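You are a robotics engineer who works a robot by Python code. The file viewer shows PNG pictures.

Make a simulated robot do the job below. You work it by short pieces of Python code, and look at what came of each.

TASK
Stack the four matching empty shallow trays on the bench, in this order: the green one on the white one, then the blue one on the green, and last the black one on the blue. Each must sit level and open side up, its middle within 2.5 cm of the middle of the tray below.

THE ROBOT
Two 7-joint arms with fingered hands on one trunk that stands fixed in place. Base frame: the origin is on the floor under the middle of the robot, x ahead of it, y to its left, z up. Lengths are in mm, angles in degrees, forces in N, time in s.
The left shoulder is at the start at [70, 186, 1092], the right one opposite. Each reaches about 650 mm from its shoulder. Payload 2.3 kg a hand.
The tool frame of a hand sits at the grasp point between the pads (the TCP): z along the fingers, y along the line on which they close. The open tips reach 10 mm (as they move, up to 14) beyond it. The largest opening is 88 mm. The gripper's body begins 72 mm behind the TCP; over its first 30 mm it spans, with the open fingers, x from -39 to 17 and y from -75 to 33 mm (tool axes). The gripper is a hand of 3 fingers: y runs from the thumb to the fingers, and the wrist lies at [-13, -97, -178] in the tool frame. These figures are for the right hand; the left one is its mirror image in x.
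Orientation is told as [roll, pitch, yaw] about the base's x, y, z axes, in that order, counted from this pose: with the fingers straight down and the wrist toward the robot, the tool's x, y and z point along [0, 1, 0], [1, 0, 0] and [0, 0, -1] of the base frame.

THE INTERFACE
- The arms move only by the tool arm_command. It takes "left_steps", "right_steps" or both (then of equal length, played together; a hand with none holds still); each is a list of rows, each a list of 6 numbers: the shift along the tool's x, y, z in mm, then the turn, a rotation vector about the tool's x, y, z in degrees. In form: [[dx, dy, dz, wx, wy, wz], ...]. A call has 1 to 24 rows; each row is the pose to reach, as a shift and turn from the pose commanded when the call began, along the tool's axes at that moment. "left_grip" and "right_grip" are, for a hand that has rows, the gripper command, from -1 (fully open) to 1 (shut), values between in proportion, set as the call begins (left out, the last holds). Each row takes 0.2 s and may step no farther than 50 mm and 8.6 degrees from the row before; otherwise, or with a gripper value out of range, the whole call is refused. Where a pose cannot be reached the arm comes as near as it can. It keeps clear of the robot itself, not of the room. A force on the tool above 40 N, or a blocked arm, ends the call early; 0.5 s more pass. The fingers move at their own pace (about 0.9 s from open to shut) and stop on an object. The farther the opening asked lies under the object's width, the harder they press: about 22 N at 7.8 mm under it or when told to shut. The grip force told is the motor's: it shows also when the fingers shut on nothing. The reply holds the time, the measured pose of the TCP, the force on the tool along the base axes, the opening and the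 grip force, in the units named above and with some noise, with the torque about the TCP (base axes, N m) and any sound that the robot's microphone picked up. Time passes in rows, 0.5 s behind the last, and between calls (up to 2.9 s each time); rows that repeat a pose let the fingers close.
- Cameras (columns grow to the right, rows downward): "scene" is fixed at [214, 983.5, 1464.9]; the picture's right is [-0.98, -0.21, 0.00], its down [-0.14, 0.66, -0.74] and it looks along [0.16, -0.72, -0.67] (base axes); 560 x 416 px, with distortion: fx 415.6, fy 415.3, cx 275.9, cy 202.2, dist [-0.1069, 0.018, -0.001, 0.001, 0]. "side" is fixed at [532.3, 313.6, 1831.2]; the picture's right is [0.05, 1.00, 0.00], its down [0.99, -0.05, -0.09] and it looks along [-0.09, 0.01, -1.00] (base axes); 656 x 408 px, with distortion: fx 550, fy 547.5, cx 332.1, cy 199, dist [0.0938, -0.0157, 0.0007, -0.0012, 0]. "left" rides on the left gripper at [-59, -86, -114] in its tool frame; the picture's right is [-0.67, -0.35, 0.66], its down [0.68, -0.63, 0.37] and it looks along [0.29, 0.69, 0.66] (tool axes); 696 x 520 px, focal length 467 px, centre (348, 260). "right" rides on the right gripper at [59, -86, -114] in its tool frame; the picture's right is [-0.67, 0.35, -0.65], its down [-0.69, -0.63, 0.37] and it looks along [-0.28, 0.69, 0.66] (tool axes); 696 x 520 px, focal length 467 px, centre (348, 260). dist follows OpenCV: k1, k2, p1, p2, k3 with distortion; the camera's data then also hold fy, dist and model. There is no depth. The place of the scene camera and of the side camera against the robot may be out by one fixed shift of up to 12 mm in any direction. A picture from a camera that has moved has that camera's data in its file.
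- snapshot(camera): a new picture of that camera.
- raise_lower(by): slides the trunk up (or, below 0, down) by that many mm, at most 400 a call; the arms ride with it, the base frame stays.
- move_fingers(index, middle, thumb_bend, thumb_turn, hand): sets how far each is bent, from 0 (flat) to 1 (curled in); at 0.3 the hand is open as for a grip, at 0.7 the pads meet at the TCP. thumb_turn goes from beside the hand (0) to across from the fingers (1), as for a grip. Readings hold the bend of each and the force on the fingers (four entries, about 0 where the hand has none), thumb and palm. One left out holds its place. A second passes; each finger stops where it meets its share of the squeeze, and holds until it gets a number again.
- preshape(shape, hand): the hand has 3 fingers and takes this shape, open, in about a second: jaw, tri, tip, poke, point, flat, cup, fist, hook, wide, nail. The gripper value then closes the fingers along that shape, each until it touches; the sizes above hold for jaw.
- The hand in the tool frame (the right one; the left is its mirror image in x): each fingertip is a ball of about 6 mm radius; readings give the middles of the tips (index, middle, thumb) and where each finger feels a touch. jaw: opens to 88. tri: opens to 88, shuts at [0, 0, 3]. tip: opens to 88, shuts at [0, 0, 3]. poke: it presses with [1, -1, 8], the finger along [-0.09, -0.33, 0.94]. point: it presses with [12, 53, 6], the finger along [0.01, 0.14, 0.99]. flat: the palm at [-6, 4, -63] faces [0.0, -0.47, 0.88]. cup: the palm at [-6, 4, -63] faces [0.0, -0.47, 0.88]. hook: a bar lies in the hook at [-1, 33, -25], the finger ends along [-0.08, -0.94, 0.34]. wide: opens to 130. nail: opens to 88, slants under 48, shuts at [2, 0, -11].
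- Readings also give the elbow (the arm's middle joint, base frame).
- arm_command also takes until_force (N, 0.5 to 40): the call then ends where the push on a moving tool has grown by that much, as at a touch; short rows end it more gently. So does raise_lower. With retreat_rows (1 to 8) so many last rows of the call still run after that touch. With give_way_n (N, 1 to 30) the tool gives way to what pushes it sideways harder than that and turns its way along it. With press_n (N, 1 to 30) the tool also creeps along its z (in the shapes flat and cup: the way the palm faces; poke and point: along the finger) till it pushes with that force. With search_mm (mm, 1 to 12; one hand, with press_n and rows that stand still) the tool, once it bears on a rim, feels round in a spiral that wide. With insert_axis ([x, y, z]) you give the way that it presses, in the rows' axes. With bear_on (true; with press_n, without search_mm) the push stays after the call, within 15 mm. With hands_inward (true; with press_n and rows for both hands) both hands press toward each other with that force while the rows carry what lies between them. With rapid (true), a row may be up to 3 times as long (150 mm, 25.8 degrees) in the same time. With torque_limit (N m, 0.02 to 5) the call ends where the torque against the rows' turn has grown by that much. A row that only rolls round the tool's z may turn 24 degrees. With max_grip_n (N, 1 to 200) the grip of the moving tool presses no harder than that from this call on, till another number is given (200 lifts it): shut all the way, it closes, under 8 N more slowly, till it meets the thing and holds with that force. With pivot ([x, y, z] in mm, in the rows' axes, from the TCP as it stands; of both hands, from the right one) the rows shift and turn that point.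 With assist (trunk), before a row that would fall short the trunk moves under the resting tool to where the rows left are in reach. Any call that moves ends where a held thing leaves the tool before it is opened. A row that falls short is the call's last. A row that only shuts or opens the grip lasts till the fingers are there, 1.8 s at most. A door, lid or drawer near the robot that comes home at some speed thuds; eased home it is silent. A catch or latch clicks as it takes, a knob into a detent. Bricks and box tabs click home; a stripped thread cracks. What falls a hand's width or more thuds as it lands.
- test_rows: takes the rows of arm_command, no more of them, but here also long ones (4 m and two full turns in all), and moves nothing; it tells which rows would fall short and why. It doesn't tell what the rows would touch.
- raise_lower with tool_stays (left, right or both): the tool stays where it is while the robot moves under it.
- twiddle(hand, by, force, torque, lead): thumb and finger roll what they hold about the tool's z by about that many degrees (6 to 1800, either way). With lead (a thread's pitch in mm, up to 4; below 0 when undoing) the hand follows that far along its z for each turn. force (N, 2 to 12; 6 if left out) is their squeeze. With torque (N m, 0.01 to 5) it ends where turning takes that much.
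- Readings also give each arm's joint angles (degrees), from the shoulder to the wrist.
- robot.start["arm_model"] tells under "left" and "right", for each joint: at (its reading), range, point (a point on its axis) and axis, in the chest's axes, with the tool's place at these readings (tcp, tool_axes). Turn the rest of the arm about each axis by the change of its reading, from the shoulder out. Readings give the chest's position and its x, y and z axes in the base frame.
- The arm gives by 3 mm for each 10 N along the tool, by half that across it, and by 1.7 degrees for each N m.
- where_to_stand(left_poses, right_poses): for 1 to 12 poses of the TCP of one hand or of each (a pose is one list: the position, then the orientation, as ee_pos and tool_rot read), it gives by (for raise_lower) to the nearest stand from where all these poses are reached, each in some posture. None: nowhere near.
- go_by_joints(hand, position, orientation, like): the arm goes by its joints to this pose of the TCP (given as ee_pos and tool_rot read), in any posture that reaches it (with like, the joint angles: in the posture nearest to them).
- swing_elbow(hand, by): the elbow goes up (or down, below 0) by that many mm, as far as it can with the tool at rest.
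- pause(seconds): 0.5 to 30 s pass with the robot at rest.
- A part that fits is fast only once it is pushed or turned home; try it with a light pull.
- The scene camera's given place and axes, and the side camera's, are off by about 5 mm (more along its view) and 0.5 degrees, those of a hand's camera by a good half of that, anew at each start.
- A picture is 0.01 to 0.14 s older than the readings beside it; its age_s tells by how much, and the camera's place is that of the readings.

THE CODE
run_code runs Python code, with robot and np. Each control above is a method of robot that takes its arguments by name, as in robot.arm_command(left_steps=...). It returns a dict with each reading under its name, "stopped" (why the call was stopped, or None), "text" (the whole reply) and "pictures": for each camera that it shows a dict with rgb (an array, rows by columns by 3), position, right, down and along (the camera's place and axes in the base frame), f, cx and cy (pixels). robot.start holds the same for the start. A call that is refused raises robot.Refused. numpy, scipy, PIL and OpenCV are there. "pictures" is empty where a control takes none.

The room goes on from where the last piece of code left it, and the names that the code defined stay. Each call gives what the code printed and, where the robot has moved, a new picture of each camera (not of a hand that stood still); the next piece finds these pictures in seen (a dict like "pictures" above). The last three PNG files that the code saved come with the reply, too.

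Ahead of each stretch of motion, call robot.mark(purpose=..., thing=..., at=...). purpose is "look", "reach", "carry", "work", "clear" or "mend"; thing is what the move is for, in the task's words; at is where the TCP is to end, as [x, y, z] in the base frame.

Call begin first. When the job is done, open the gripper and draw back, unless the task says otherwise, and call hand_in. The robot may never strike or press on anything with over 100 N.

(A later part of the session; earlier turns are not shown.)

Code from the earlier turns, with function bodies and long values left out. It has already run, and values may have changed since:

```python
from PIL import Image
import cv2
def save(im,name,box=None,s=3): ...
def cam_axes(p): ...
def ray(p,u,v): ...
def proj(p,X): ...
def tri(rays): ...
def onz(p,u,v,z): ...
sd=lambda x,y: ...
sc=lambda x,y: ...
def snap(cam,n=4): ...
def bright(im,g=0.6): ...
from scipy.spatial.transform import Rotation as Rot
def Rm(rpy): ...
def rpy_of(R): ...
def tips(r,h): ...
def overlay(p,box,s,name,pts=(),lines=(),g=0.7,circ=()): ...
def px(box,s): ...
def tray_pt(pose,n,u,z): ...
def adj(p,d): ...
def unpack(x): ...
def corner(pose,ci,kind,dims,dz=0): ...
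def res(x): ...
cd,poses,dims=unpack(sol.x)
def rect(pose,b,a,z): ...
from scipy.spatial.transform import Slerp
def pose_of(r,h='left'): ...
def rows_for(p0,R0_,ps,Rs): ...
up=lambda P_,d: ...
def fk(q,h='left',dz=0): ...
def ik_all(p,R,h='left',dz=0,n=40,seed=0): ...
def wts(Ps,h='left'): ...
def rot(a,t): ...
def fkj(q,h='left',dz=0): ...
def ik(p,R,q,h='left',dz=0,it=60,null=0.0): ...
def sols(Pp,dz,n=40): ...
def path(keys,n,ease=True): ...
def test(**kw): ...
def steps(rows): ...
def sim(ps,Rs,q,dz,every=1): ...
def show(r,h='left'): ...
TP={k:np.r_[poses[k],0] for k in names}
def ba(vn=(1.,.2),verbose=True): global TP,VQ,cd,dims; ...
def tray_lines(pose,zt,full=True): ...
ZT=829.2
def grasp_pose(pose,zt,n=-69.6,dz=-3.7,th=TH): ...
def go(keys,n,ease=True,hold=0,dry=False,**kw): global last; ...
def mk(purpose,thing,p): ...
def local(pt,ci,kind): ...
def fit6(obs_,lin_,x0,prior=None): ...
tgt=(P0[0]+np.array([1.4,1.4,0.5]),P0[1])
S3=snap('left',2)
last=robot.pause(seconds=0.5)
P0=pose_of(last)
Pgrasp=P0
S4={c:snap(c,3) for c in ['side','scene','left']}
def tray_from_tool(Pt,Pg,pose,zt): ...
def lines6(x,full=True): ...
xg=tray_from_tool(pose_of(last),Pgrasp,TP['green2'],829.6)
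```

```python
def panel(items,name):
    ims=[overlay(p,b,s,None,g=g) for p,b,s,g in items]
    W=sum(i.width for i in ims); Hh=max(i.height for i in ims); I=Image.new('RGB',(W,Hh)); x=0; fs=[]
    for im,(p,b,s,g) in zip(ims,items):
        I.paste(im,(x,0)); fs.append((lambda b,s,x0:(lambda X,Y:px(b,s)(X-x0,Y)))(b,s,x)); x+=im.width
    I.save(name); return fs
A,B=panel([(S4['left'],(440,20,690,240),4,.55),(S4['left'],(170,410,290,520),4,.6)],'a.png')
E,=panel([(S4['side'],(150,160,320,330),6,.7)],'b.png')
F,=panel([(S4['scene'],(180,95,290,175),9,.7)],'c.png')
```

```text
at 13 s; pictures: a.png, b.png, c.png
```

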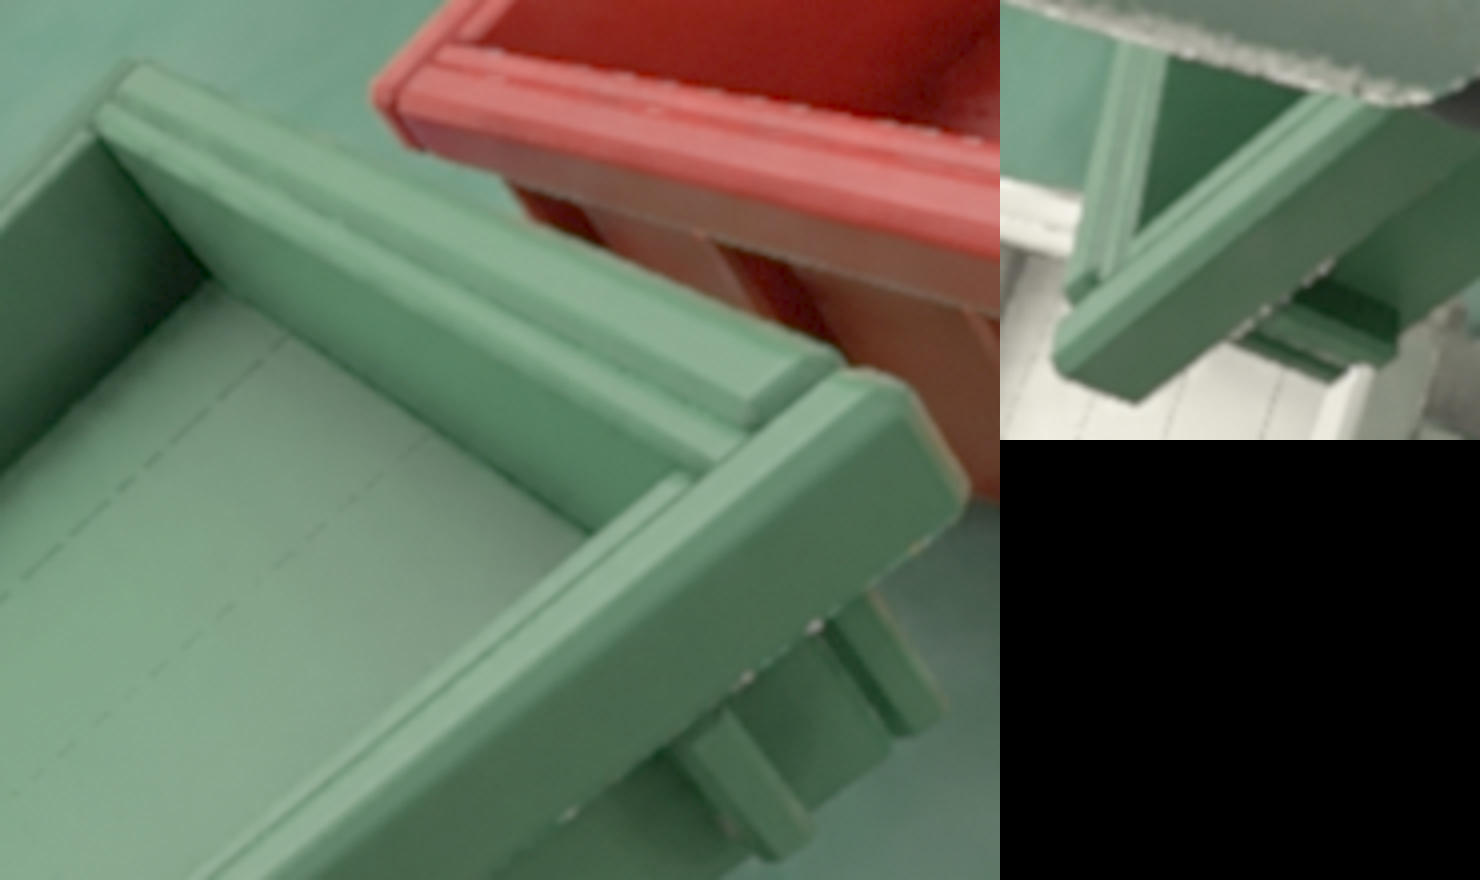

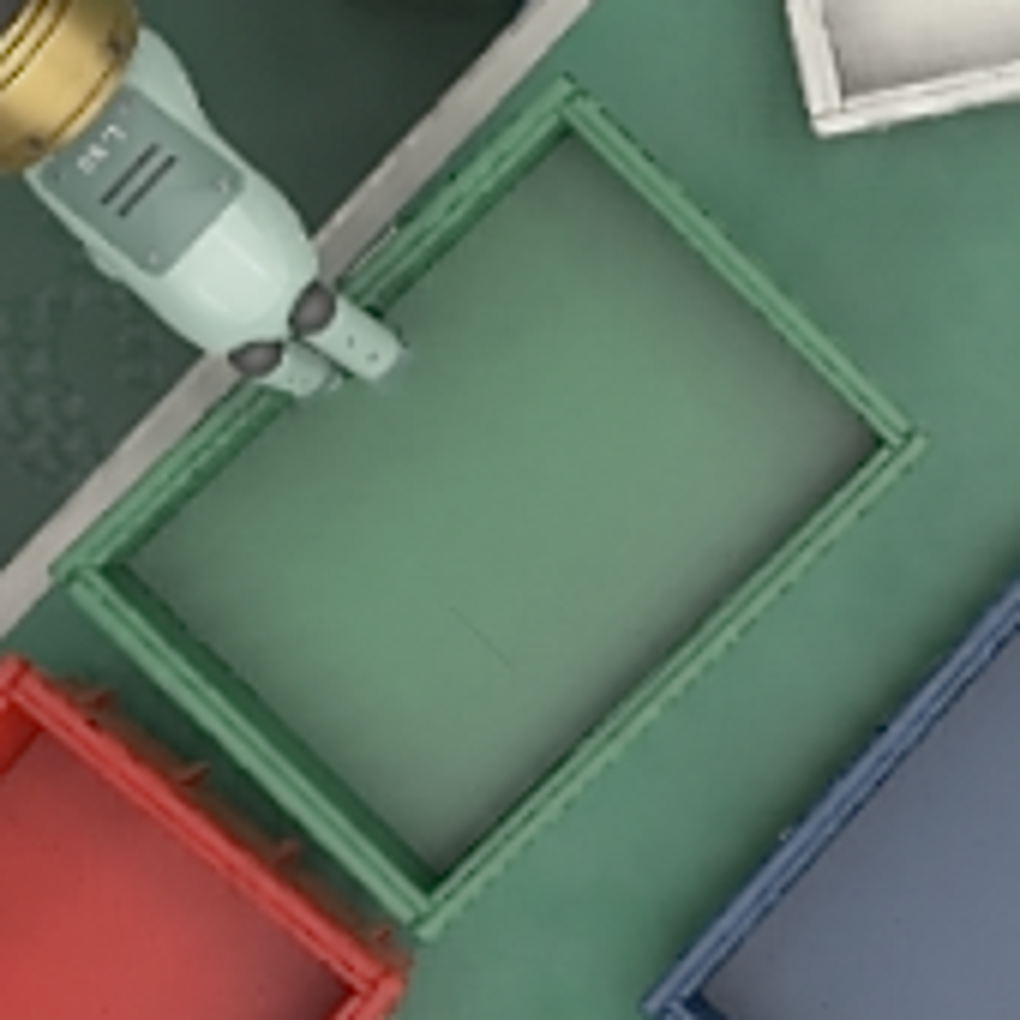

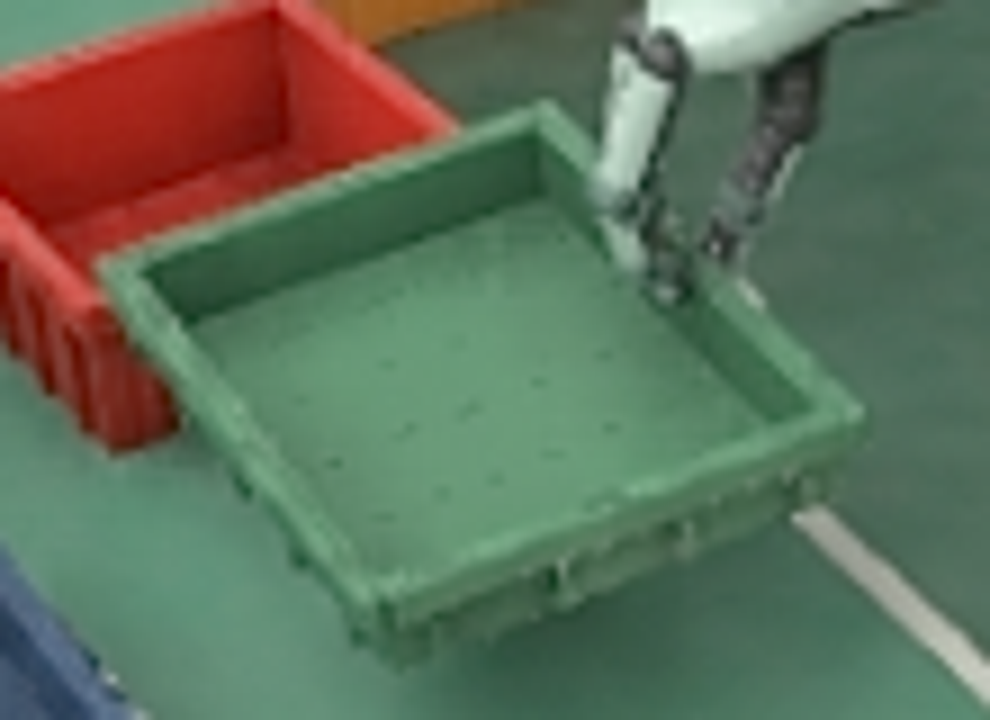

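```python
def cams_of(S): return [adj(S[c],cd[c]) for c in ['left','side','scene']]
pl,pd,pc=cams_of(S4)
ol=[(pl,3,'inner',A(100,133),.8),(pl,3,'floor',A(212,278),.8),(pl,0,'inner',A(675,470),1.),(pl,3,'outer',A(133,57),2),(pl,1,'inner',B(1138,235),1.)]
ll=[(pl,3,'floor',A(592,535),.8),(pl,2,'inner',A(2,228),1),(pl,0,'inner',A(192,878),1),(pl,1,'inner',B(1167,60),1)]
of=[(pd,1,'outer',E(565,72),.7),(pd,2,'outer',E(933,440),.7),(pd,3,'outer',E(425,945),.7),(pd,0,'outer',E(47,573),.7),
(pd,1,'inner',E(567,122),.7),(pd,2,'inner',E(885,440),.7),(pd,3,'inner',E(430,897),.7),(pd,0,'inner',E(100,570),.7),
(pc,0,'outer',F(545,97),.9),(pc,1,'outer',F(868,410),.9),(pc,3,'outer',F(92,262),.9),(pc,0,'inner',F(537,133),.9),(pc,1,'inner',F(815,408),.9),(pc,3,'inner',F(143,278),.9)]
xa=fit6(ol,ll,xg); xb=fit6(of,[],xg); xh=fit6(ol+of,ll,xg)
def in_hand(x,Pt):
    return Pt[1].T@(x[:3]-Pt[0]),Pt[1].T@Rot.from_euler('xyz',x[3:],degrees=True).as_matrix()
def tool_for(x,ih):
    Rt=Rot.from_euler('xyz',x[3:],degrees=True).as_matrix()@ih[1].T; return np.array(x[:3])-Rt@ih[0],Rt
def tray_of(Pt,ih): return np.r_[Pt[0]+Pt[1]@ih[0],Rot.from_matrix(Pt[1]@ih[1]).as_euler('xyz',degrees=True)]
IH=in_hand(xh,pose_of(last))
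W_=TP['white']; ZT=829.6
Pp=tool_for([W_[0],W_[1],ZT+30,0,0,W_[2]],IH); print(Pp[0],rpy_of(Pp[1]))
via=(np.array([370,245,905.]),Slerp([0,1],Rot.from_matrix([pose_of(last)[1],Pp[1]]))(.5).as_matrix())
go([via,up(Pp,18)],13,dry=True)
go([via,up(Pp,18),Pp],16,dry=True)
q=sim(*path([pose_of(last),via,up(Pp,18)],8),np.array(last['left_joint angles']),130)
```

```text
fit [504.65 148.82 893.88   1.17   3.77  41.59] sd [0.35 0.3  0.27 0.25 0.26 0.22] res [-1.5 -0.5  1.1  0.3  0.6  0.4  0.4  1.1 -0.2  0.  -0.3  0.4 -1.8 -0.6]
fit [503.38 148.97 894.5    0.76   4.96  41.52] sd [0.45 0.58 1.71 0.89 1.36 0.24] res [-0.2  0.6  0.1  0.5  0.9 -0.5  0.7 -0.4 -0.8 -0.2  0.3  0.5 -0.3 -0.4 -0.3  0.2  0.5  0.4  0.1  0.5  0.5  0.6 -0.4 -1.5  0.7 -0.2 -0.8 -1.3]
fit [504.05 148.53 894.03   0.95   3.94  41.51] sd [0.37 0.25 0.28 0.21 0.23 0.16] res [-1.5 -0.4  1.5  0.4  0.3  0.6  0.5  1.  -0.7  1.6 -0.4  1.3 -0.2  1.2  0.5  0.2  0.9  0.  -1.   0.5 -0.1  1.2 -0.7  0.3 -0.2  0.7  0.3  1.  -0.2
  0.9  0.2  0.2 -0.5 -0.9  0.4  0.2 -1.1 -1.6 -0.3  0.3 -1.6 -0.5]
[238.47 317.28 857.78] [ -1.1  -17.55  13.55]
NOT MOVED: every row is in reach (np.float64(30.8), np.float64(3.4))
NOT MOVED: every row is in reach (np.float64(35.6), np.float64(3.9))
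[444. 127. 900.] [ 95.  -3.  34.  89.  61.  75. -27.] 0.0 [ 302.  161. 1222.] [ 336.   41. 1049.]
[428. 162. 903.] [ 99.   3.  29. 102.  52.  74. -20.] 0.0 [ 303.  187. 1236.] [ 315.   84. 1051.]
[404. 204. 905.] [102.  10.  21. 115.  38.  75. -12.] 0.0 [ 300.  217. 1247.] [ 283.  134. 1052.]
[373. 242. 905.] [102.  16.  10. 126.  21.  79.  -5.] 0.0 [ 294.  245. 1248.] [ 244.  184. 1050.]
[335. 273. 901.] [ 99.  21.  -1. 132.   4.  87.   1.] 0.0 [ 288.  269. 1234.] [ 199.  228. 1045.]
[295. 296. 892.] [ 91.  25. -11. 133. -11.  97.   4.] 0.0 [ 279.  288. 1204.] [ 154.  263. 1034.]
[260. 311. 882.] [ 82.  29. -16. 131. -21. 105.   5.] 0.0 [ 266.  303. 1173.] [ 116.  286. 1023.]
[238. 317. 876.] [ 76.  32. -17. 128. -27. 109.   4.] 0.0 [ 253.  314. 1155.] [  93.  299. 1016.]
at 13 s; pictures: scene, side
```

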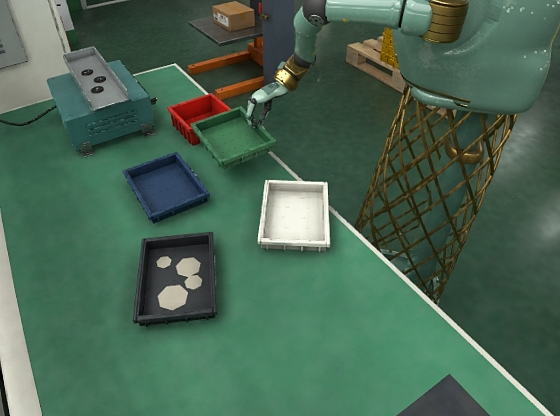

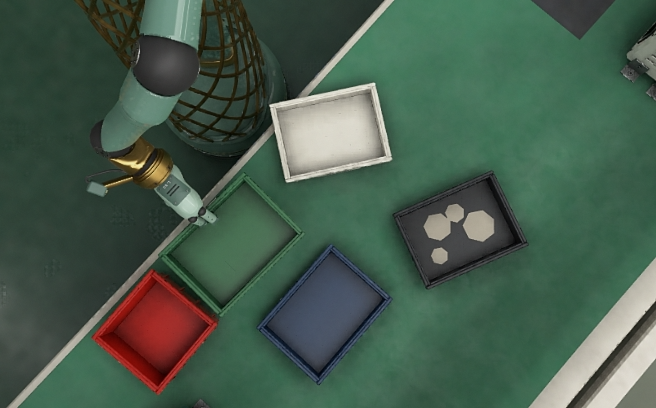

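```python
mk('carry','green tray',Pp[0])
via=(np.array([370,245,910.]),via[1])
go([via,up(Pp,25)],14)
S5={c:snap(c,3) for c in ['side','scene','left']}
xg=tray_of(pose_of(last),IH); print(xg,last.get('left_touch'))
pl,pd,pc=cams_of(S5)
WL=tray_lines(W_,ZT,False)
overlay(pl,(150,0,696,520),2.2,'a.png',lines=lines6(xg)+WL)
overlay(pc,(230,120,360,265),7,'b.png',lines=lines6(xg,False)+WL)
overlay(pd,(250,55,410,200),7,'c.png',lines=lines6(xg,False))
```

```text
t 16.8 stopped None pos [237.2, 318.3, 880.2] rot [-1.2, -17.5, 13.9] F [0.4, -0.3, -0.6] T [-0.04, 0.14, -0.03] gap 2.8 gf 22.3
  q [77.3, 33.1, -17.2, 129.0, -27.9, 109.2, 3.2] elb [250.7, 314.5, 1160.5] chest [4.6, -0.1, 1223.5] tips [[-5.4, 7.6, 4.3], [8.8, 8.0, 3.0], [-1.0, -7.9, 2.1]] ff [15.8, 7.1, 0.0, 0.1, 22.9, 0.0]
[305.86 327.73 881.97  -0.1    0.05   9.29] [[-6.2, 5.6, 3.1], [8.9, 6.0, 1.6], [-1.4, -4.3, 3.2]]
at 17 s; pictures: scene, left, side, a.png, b.png, c.png
```

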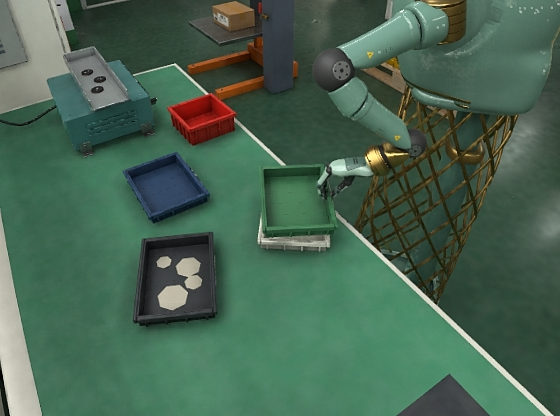

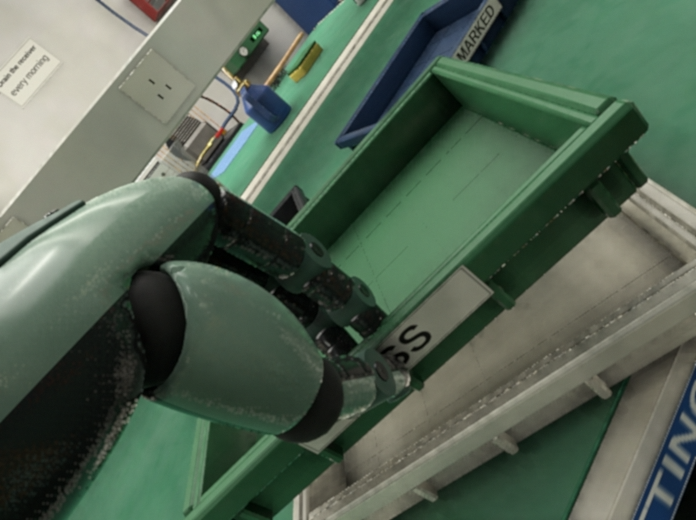

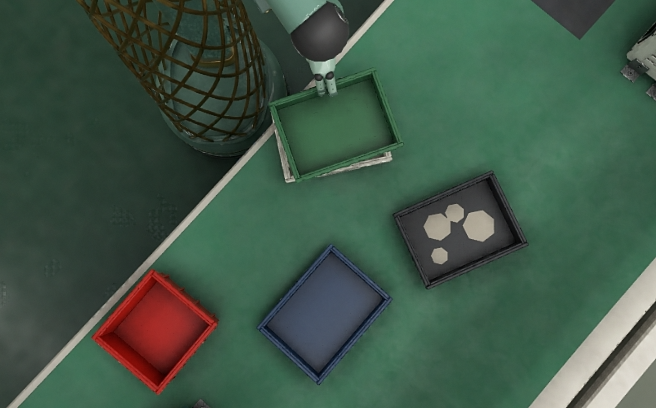

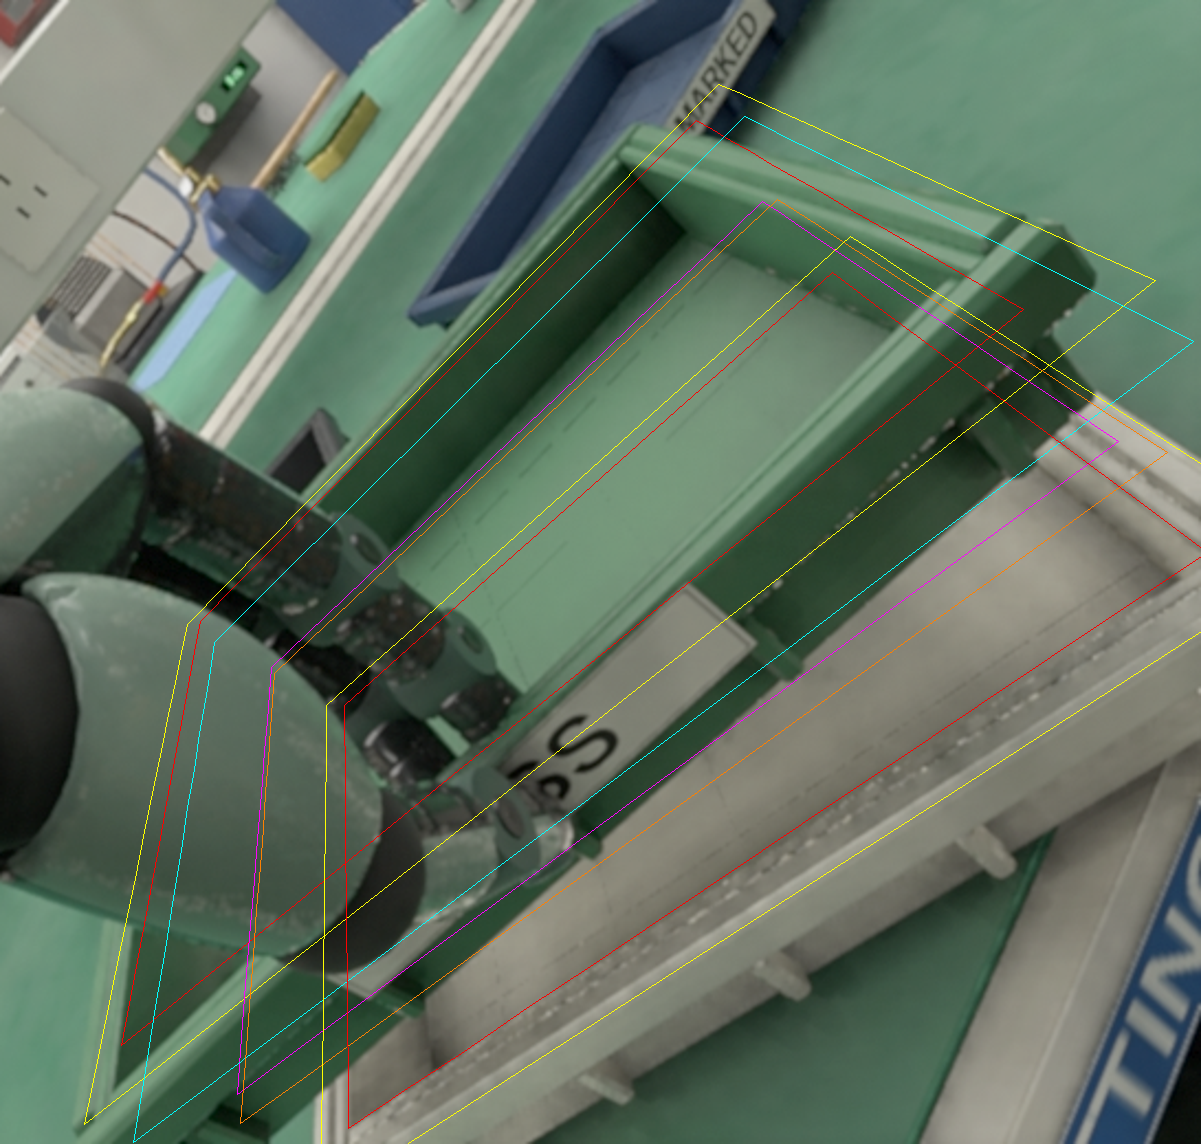

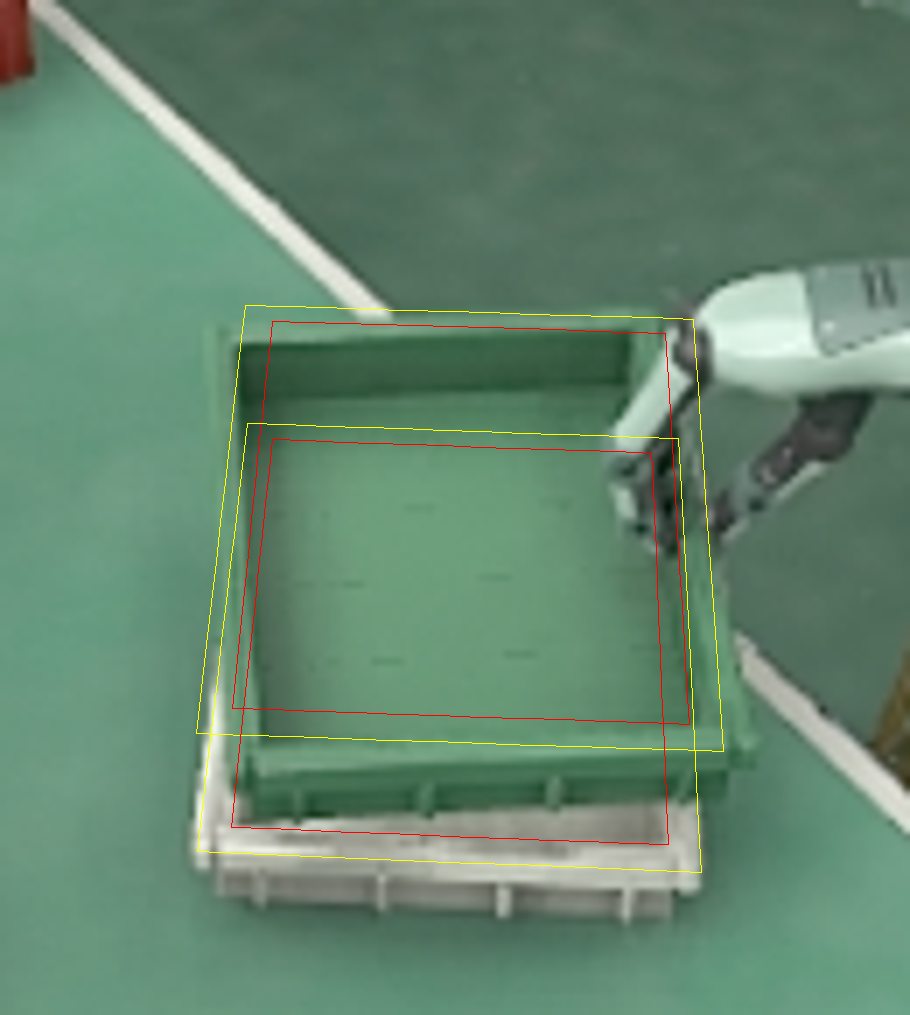

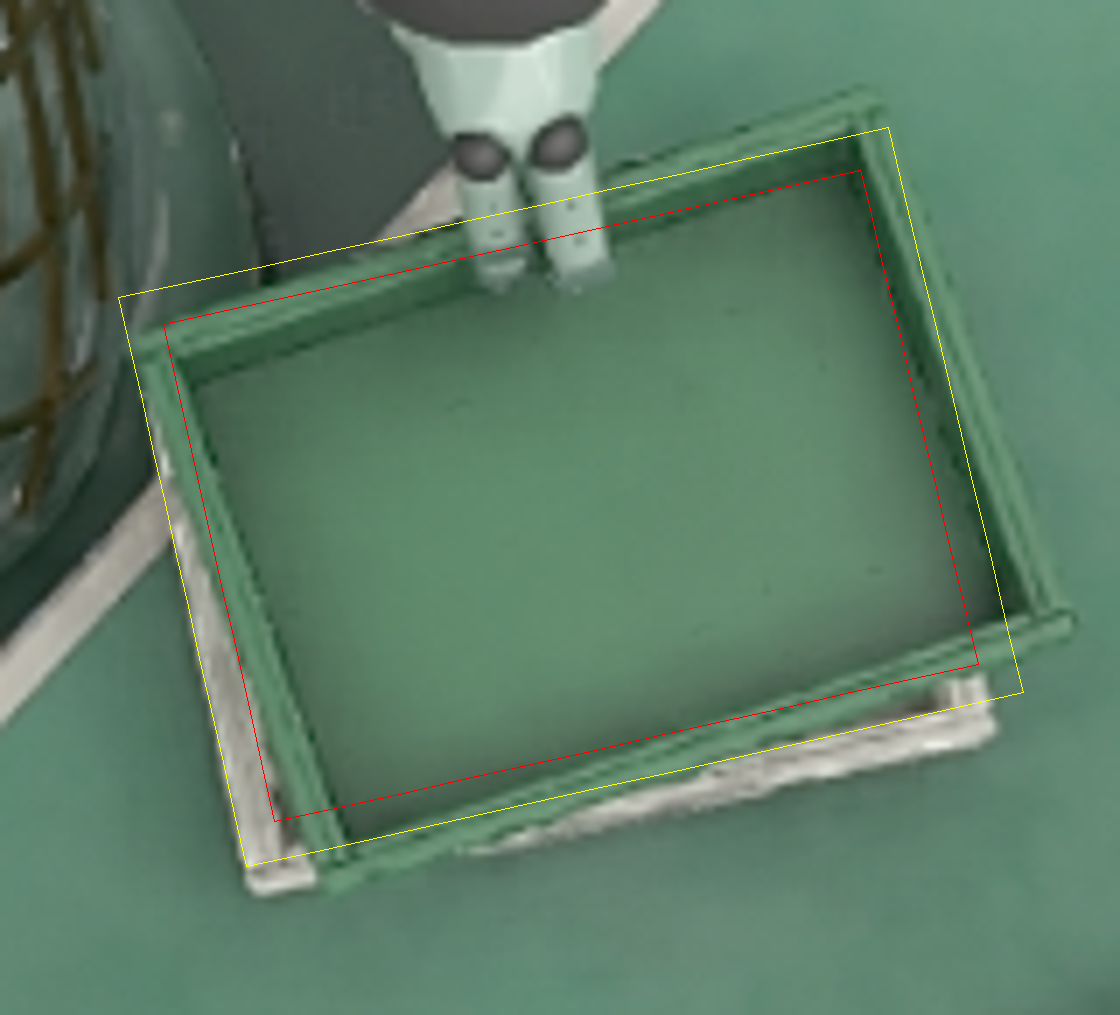

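```python
S5={c:snap(c,3) for c in ['side','scene','left']}; pl,pd,pc=cams_of(S5)
A,B=panel([(S5['left'],(410,40,696,340),3.6,.55),(S5['left'],(170,410,350,520),3.6,.6)],'a.png')
E,=panel([(S5['side'],(250,55,410,200),7,.7)],'b.png')
F,=panel([(S5['scene'],(245,150,350,260),9,.7)],'c.png')
```

```text
at 17 s; pictures: a.png, b.png, c.png
```

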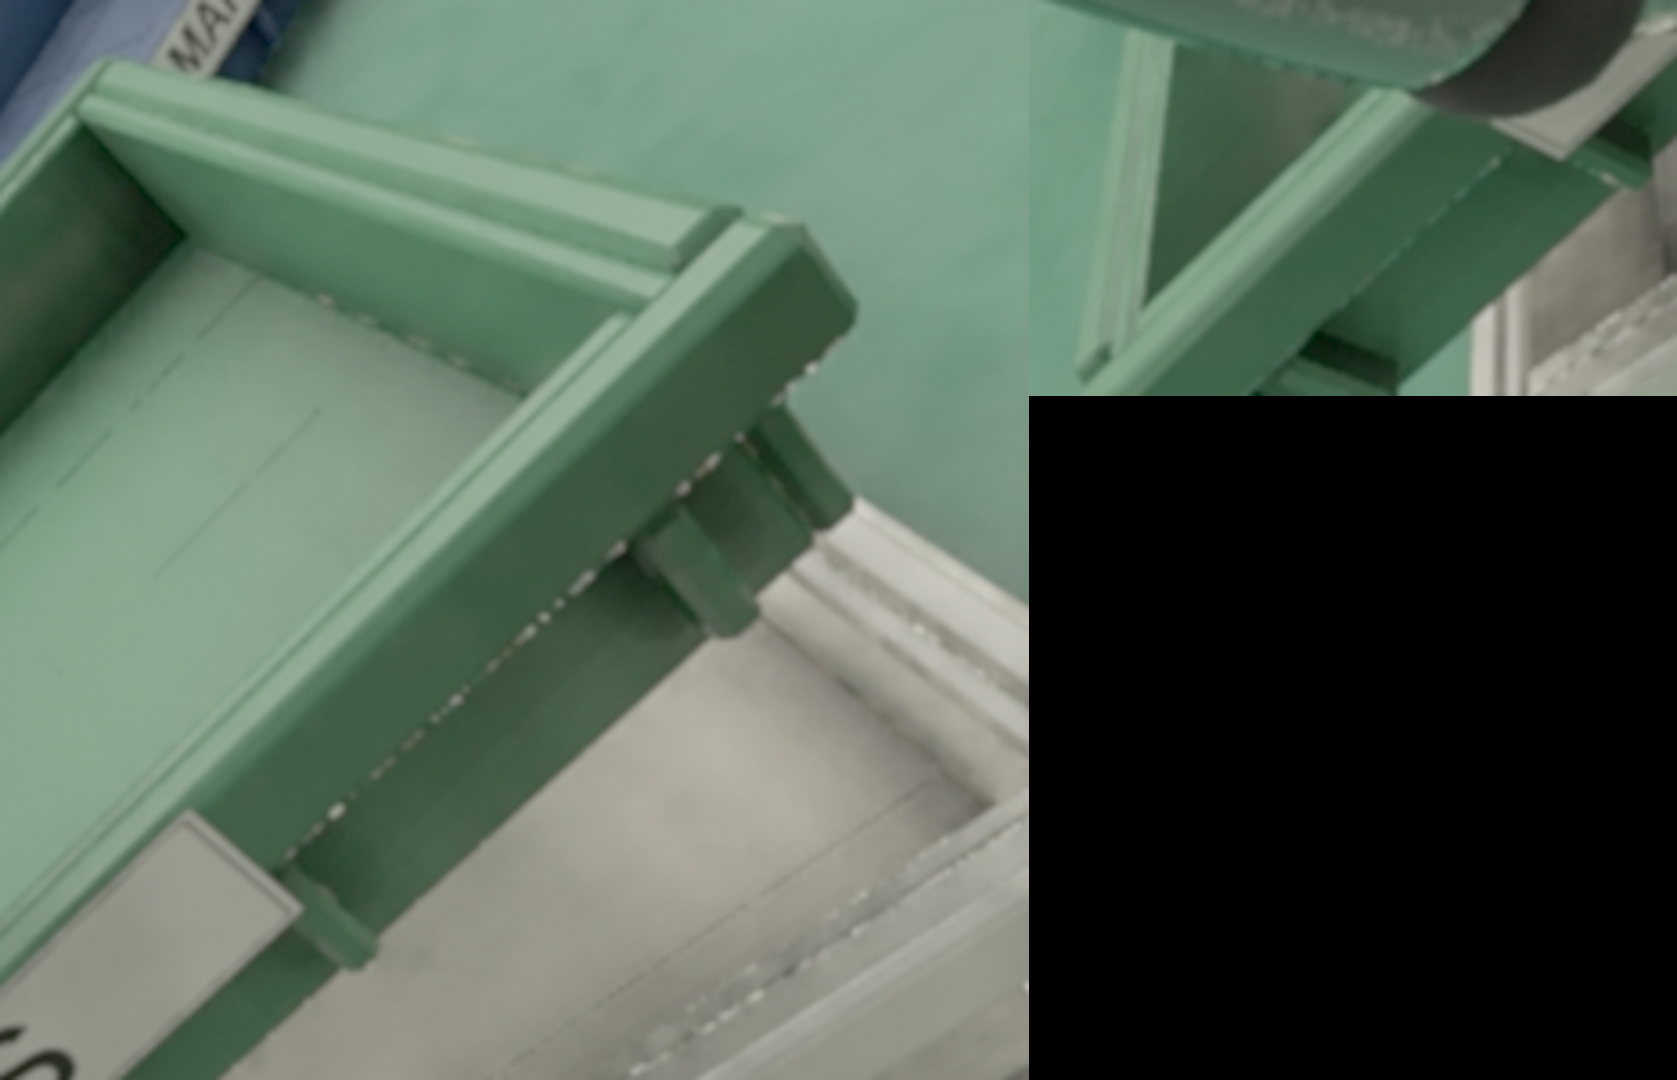

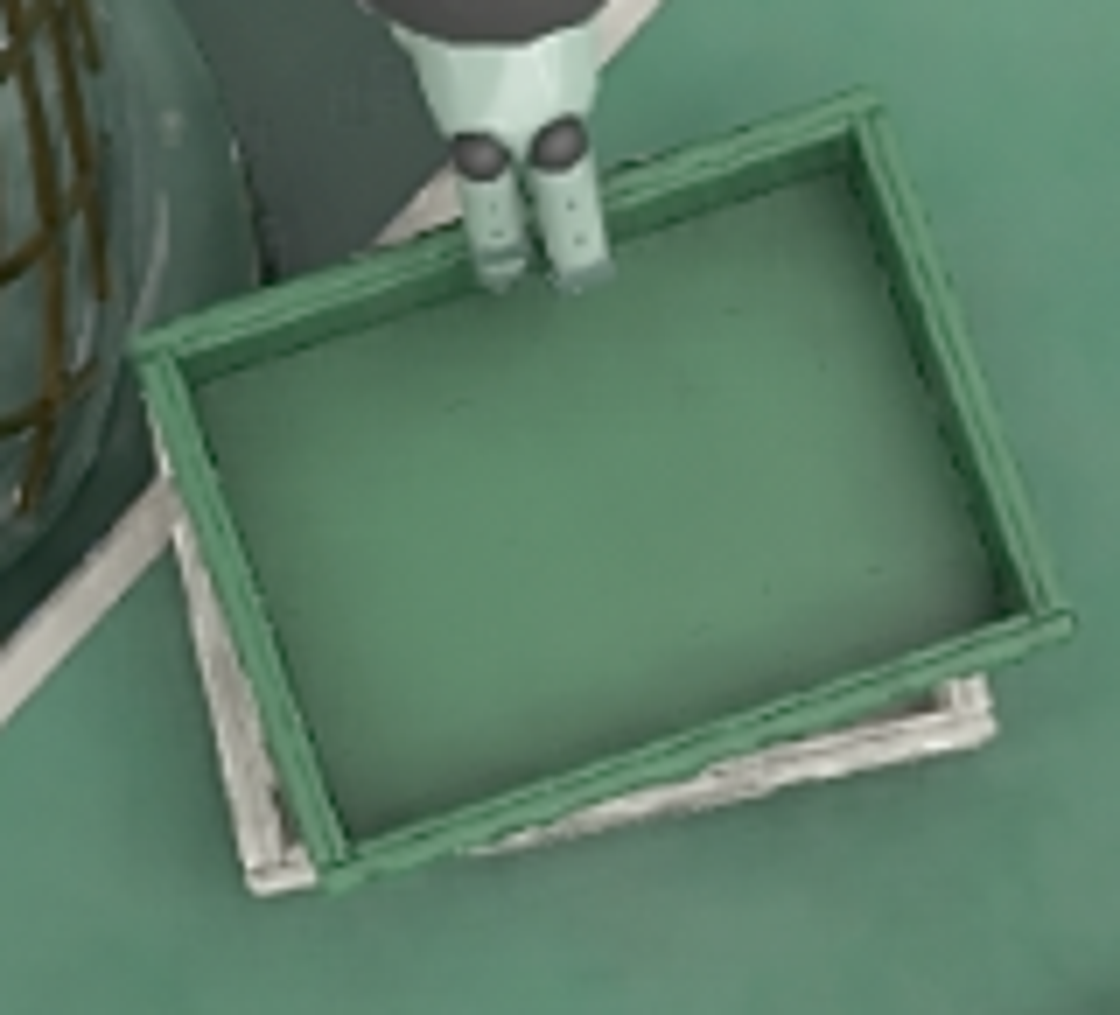

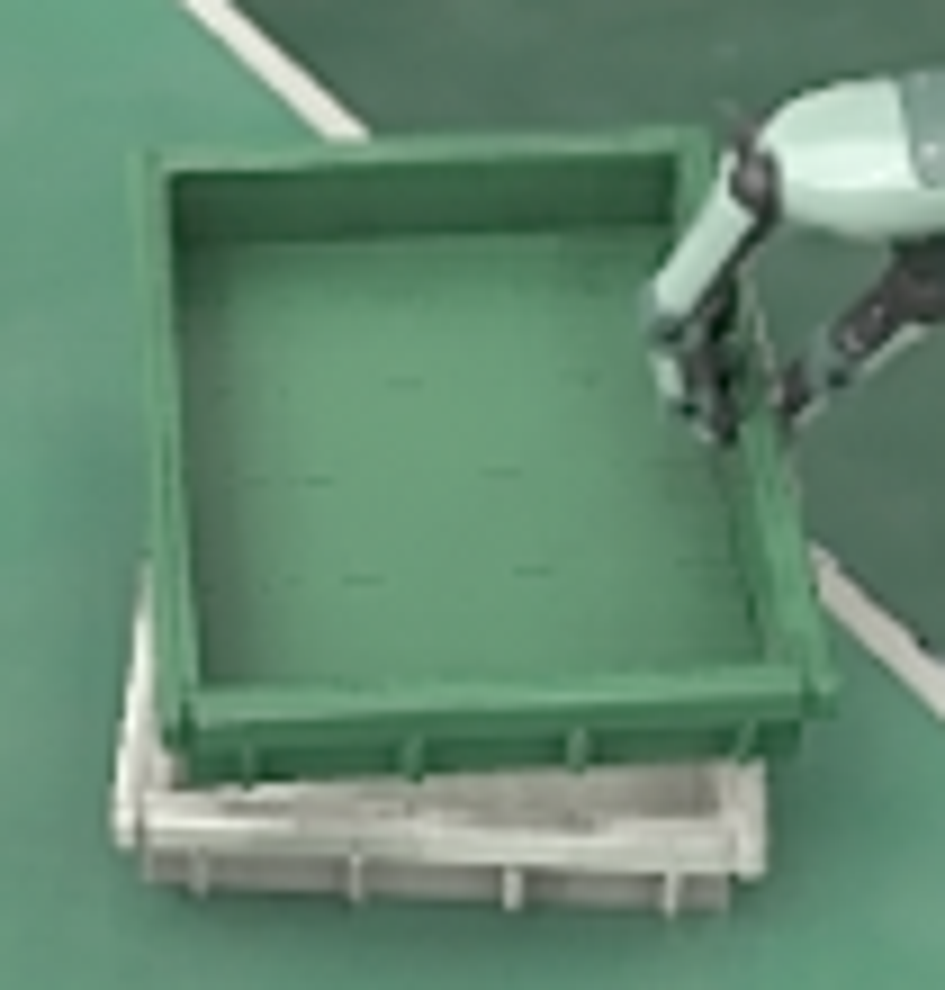

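```python
ol=[(pl,3,'inner',A(80,118),.8),(pl,3,'floor',A(187,233),.8),(pl,0,'inner',A(618,310),1.),(pl,3,'outer',A(105,55),2),(pl,1,'inner',B(1143,307),1.)]
ll=[(pl,3,'floor',A(525,396),.8),(pl,2,'inner',A(2,210),1),(pl,0,'inner',A(2,905),1),(pl,1,'inner',B(1175,45),1),(pl,2,'floor',A(2,433),1)]
of=[(pd,1,'outer',E(878,86),.7),(pd,2,'outer',E(1080,630),.7),(pd,3,'outer',E(322,897),.7),(pd,0,'outer',E(128,340),.7),
(pd,1,'inner',E(853,128),.7),(pd,2,'inner',E(1028,613),.7),(pd,3,'inner',E(350,848),.7),(pd,0,'inner',E(175,358),.7),
(pc,0,'outer',F(708,128),.9),(pc,1,'outer',F(838,690),.9),(pc,3,'outer',F(128,148),.9),(pc,0,'inner',F(677,152),.9),(pc,1,'inner',F(795,663),.9),(pc,3,'inner',F(170,175),.9),(pc,2,'inner',F(200,686),.9)]
xa=fit6(ol,ll,xg); xb=fit6(of,[],xg); xh=fit6(ol+of,ll,xg)
xw0=np.array([W_[0],W_[1],ZT,0,0,W_[2]])
xw=fit6([(pl,1,'inner',B(1530,372),1)],[(pl,3,'inner',A(1025,752),1),(pl,3,'inner',A(790,570),1),(pl,0,'inner',A(1025,790),1),(pl,0,'inner',B(1675,268),1),(pl,3,'floor',A(990,803),1),(pl,1,'inner',B(1528,290),1)],xw0,prior=np.array([10,10,2,.1,.1,3]))
print(xw0)
```

```text
fit [306.49 336.3  883.2   -0.71  -0.37  15.91] sd [0.39 0.19 0.27 0.21 0.2  0.22] res [-0.4 -1.   0.5  1.2 -0.2 -0.1  0.4  0.9  0.2 -0.2  0.2  1.5  0.5  0.4 -0.5]
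fit [305.08 336.15 884.75  -0.73   0.18  15.9 ] sd [0.48 0.48 1.06 0.62 0.82 0.23] res [-0.3  0.1 -0.6  0.8  0.6 -0.6  0.4  0.1  0.2  0.9  0.2 -0.6 -0.4 -0.5  0.6  0.9  0.1 -0.   0.6 -0.1  0.3  0.5  0.1 -0.4 -0.2 -0.7 -0.1 -0.5  0.7
  0. ]
fit [305.64 336.18 883.53  -0.86  -0.27  15.83] sd [0.4  0.18 0.28 0.21 0.21 0.16] res [-0.4 -1.4  0.8  0.8  0.  -0.4  0.4  0.7 -0.8  1.7 -0.3  1.2 -0.7  1.5  0.5 -0.2  0.7  0.8  0.3  1.9  0.1  0.1 -0.4 -0.1  0.9  1.6 -0.2  0.6  0.2
  0.7  0.1  0.6 -0.2  0.2 -0.6  0.  -0.3 -0.4  0.3  0.3  0.6  1.7  0.8  0.8 -0.6]
fit [306.45 325.76 829.42   0.01  -0.     8.42] sd [0.44 0.36 0.47 0.1  0.1  0.25] res [-0.4 -0.5 -0.3 -0.6 -0.1  1.1  1.8 -0.  -0.1 -0.1 -0.1  0.1 -0.  -0.2]
[307.18 326.33 829.6    0.     0.     8.97]
at 17 s; pictures: none, as the robot has not moved
```

```python
xh=np.array([305.5,336.2,883.6,-.8,-.2,15.85]); IH=in_hand(xh,pose_of(last))
Wt=np.array([307.0,326.2,ZT+30,0,0,8.85])
Pp=tool_for(Wt,IH); print(Pp[0],rpy_of(Pp[1]))
ref=(S5['left'],[o[1:] for o in ol],[o[1:] for o in ll])
def track(ref,p):
    g=lambda im:cv2.createCLAHE(2.,(6,6)).apply(cv2.cvtColor(im,cv2.COLOR_RGB2GRAY))
    pts=np.array([o[2] for o in ref[1]+ref[2]],np.float32)
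    n,st,er=cv2.calcOpticalFlowPyrLK(g(ref[0]['rgb']),g(p['rgb']),pts.reshape(-1,1,2),None,winSize=(15,15),maxLevel=2)
    n=n.reshape(-1,2); print('shift',(n-pts).round(1).tolist())
    O=[(p,o[0],o[1],tuple(u),o[3]) for o,u in zip(ref[1]+ref[2],n)]
    return O[:len(ref[1])],O[len(ref[1]):]
mk('carry','green tray',Pp[0])
go([up(Pp,4)],6)
S6={c:snap(c,3) for c in ['side','scene','left']}; pl,pd,pc=cams_of(S6)
xg=tray_of(pose_of(last),IH); print(xg)
xa=fit6(*track(ref,pl),xg)
overlay(pl,(150,0,696,520),2.2,'a.png',lines=lines6(xa)+WL)
overlay(pc,(245,150,350,260),8,'b.png',lines=lines6(xa,False))
overlay(pd,(250,55,410,200),7,'c.png',lines=lines6(xa,False))
```

```text
[237.01 316.8  856.47] [ -0.37 -17.27   6.65]
t 18.4 stopped None pos [236.8, 315.7, 861.6] rot [-0.3, -17.3, 6.4] F [-0.4, -0.1, -0.8] T [-0.04, 0.05, 0.0] gap 2.4 gf 22.2
  q [74.8, 37.5, -14.5, 121.8, -36.0, 103.8, -4.0] elb [236.9, 332.3, 1155.5] chest [4.8, -0.1, 1223.8] tips [[-5.4, 7.6, 4.3], [9.7, 7.5, 3.2], [-0.1, -8.7, 2.3]] ff [15.7, 7.4, 0.1, 0.1, 23.1, 0.1]
[306.83 324.81 864.77   0.07  -0.03   8.62]
shift [[1.899999976158142, -0.20000000298023224], [-0.30000001192092896, 1.100000023841858], [0.699999988079071, 1.7999999523162842], [7.0, 0.800000011920929], [-0.4000000059604645, -1.0], [0.5, 1.2999999523162842], [-3.5999999046325684, 5.900000095367432], [5.5, -4.400000095367432], [0.30000001192092896, 0.6000000238418579], [-32.29999923706055, -23.700000762939453]]
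fit [307.91 325.   863.75   0.34  -0.23   8.37] sd [0.45 0.19 0.29 0.24 0.32 0.27] res [ -1.   -0.3   2.5   0.3  -0.1   0.1  -2.3   0.7   0.2  -0.4   0.3   1.7   0.5   0.8 -39.7]
at 18 s; pictures: scene, left, side, a.png, b.png, c.png
```

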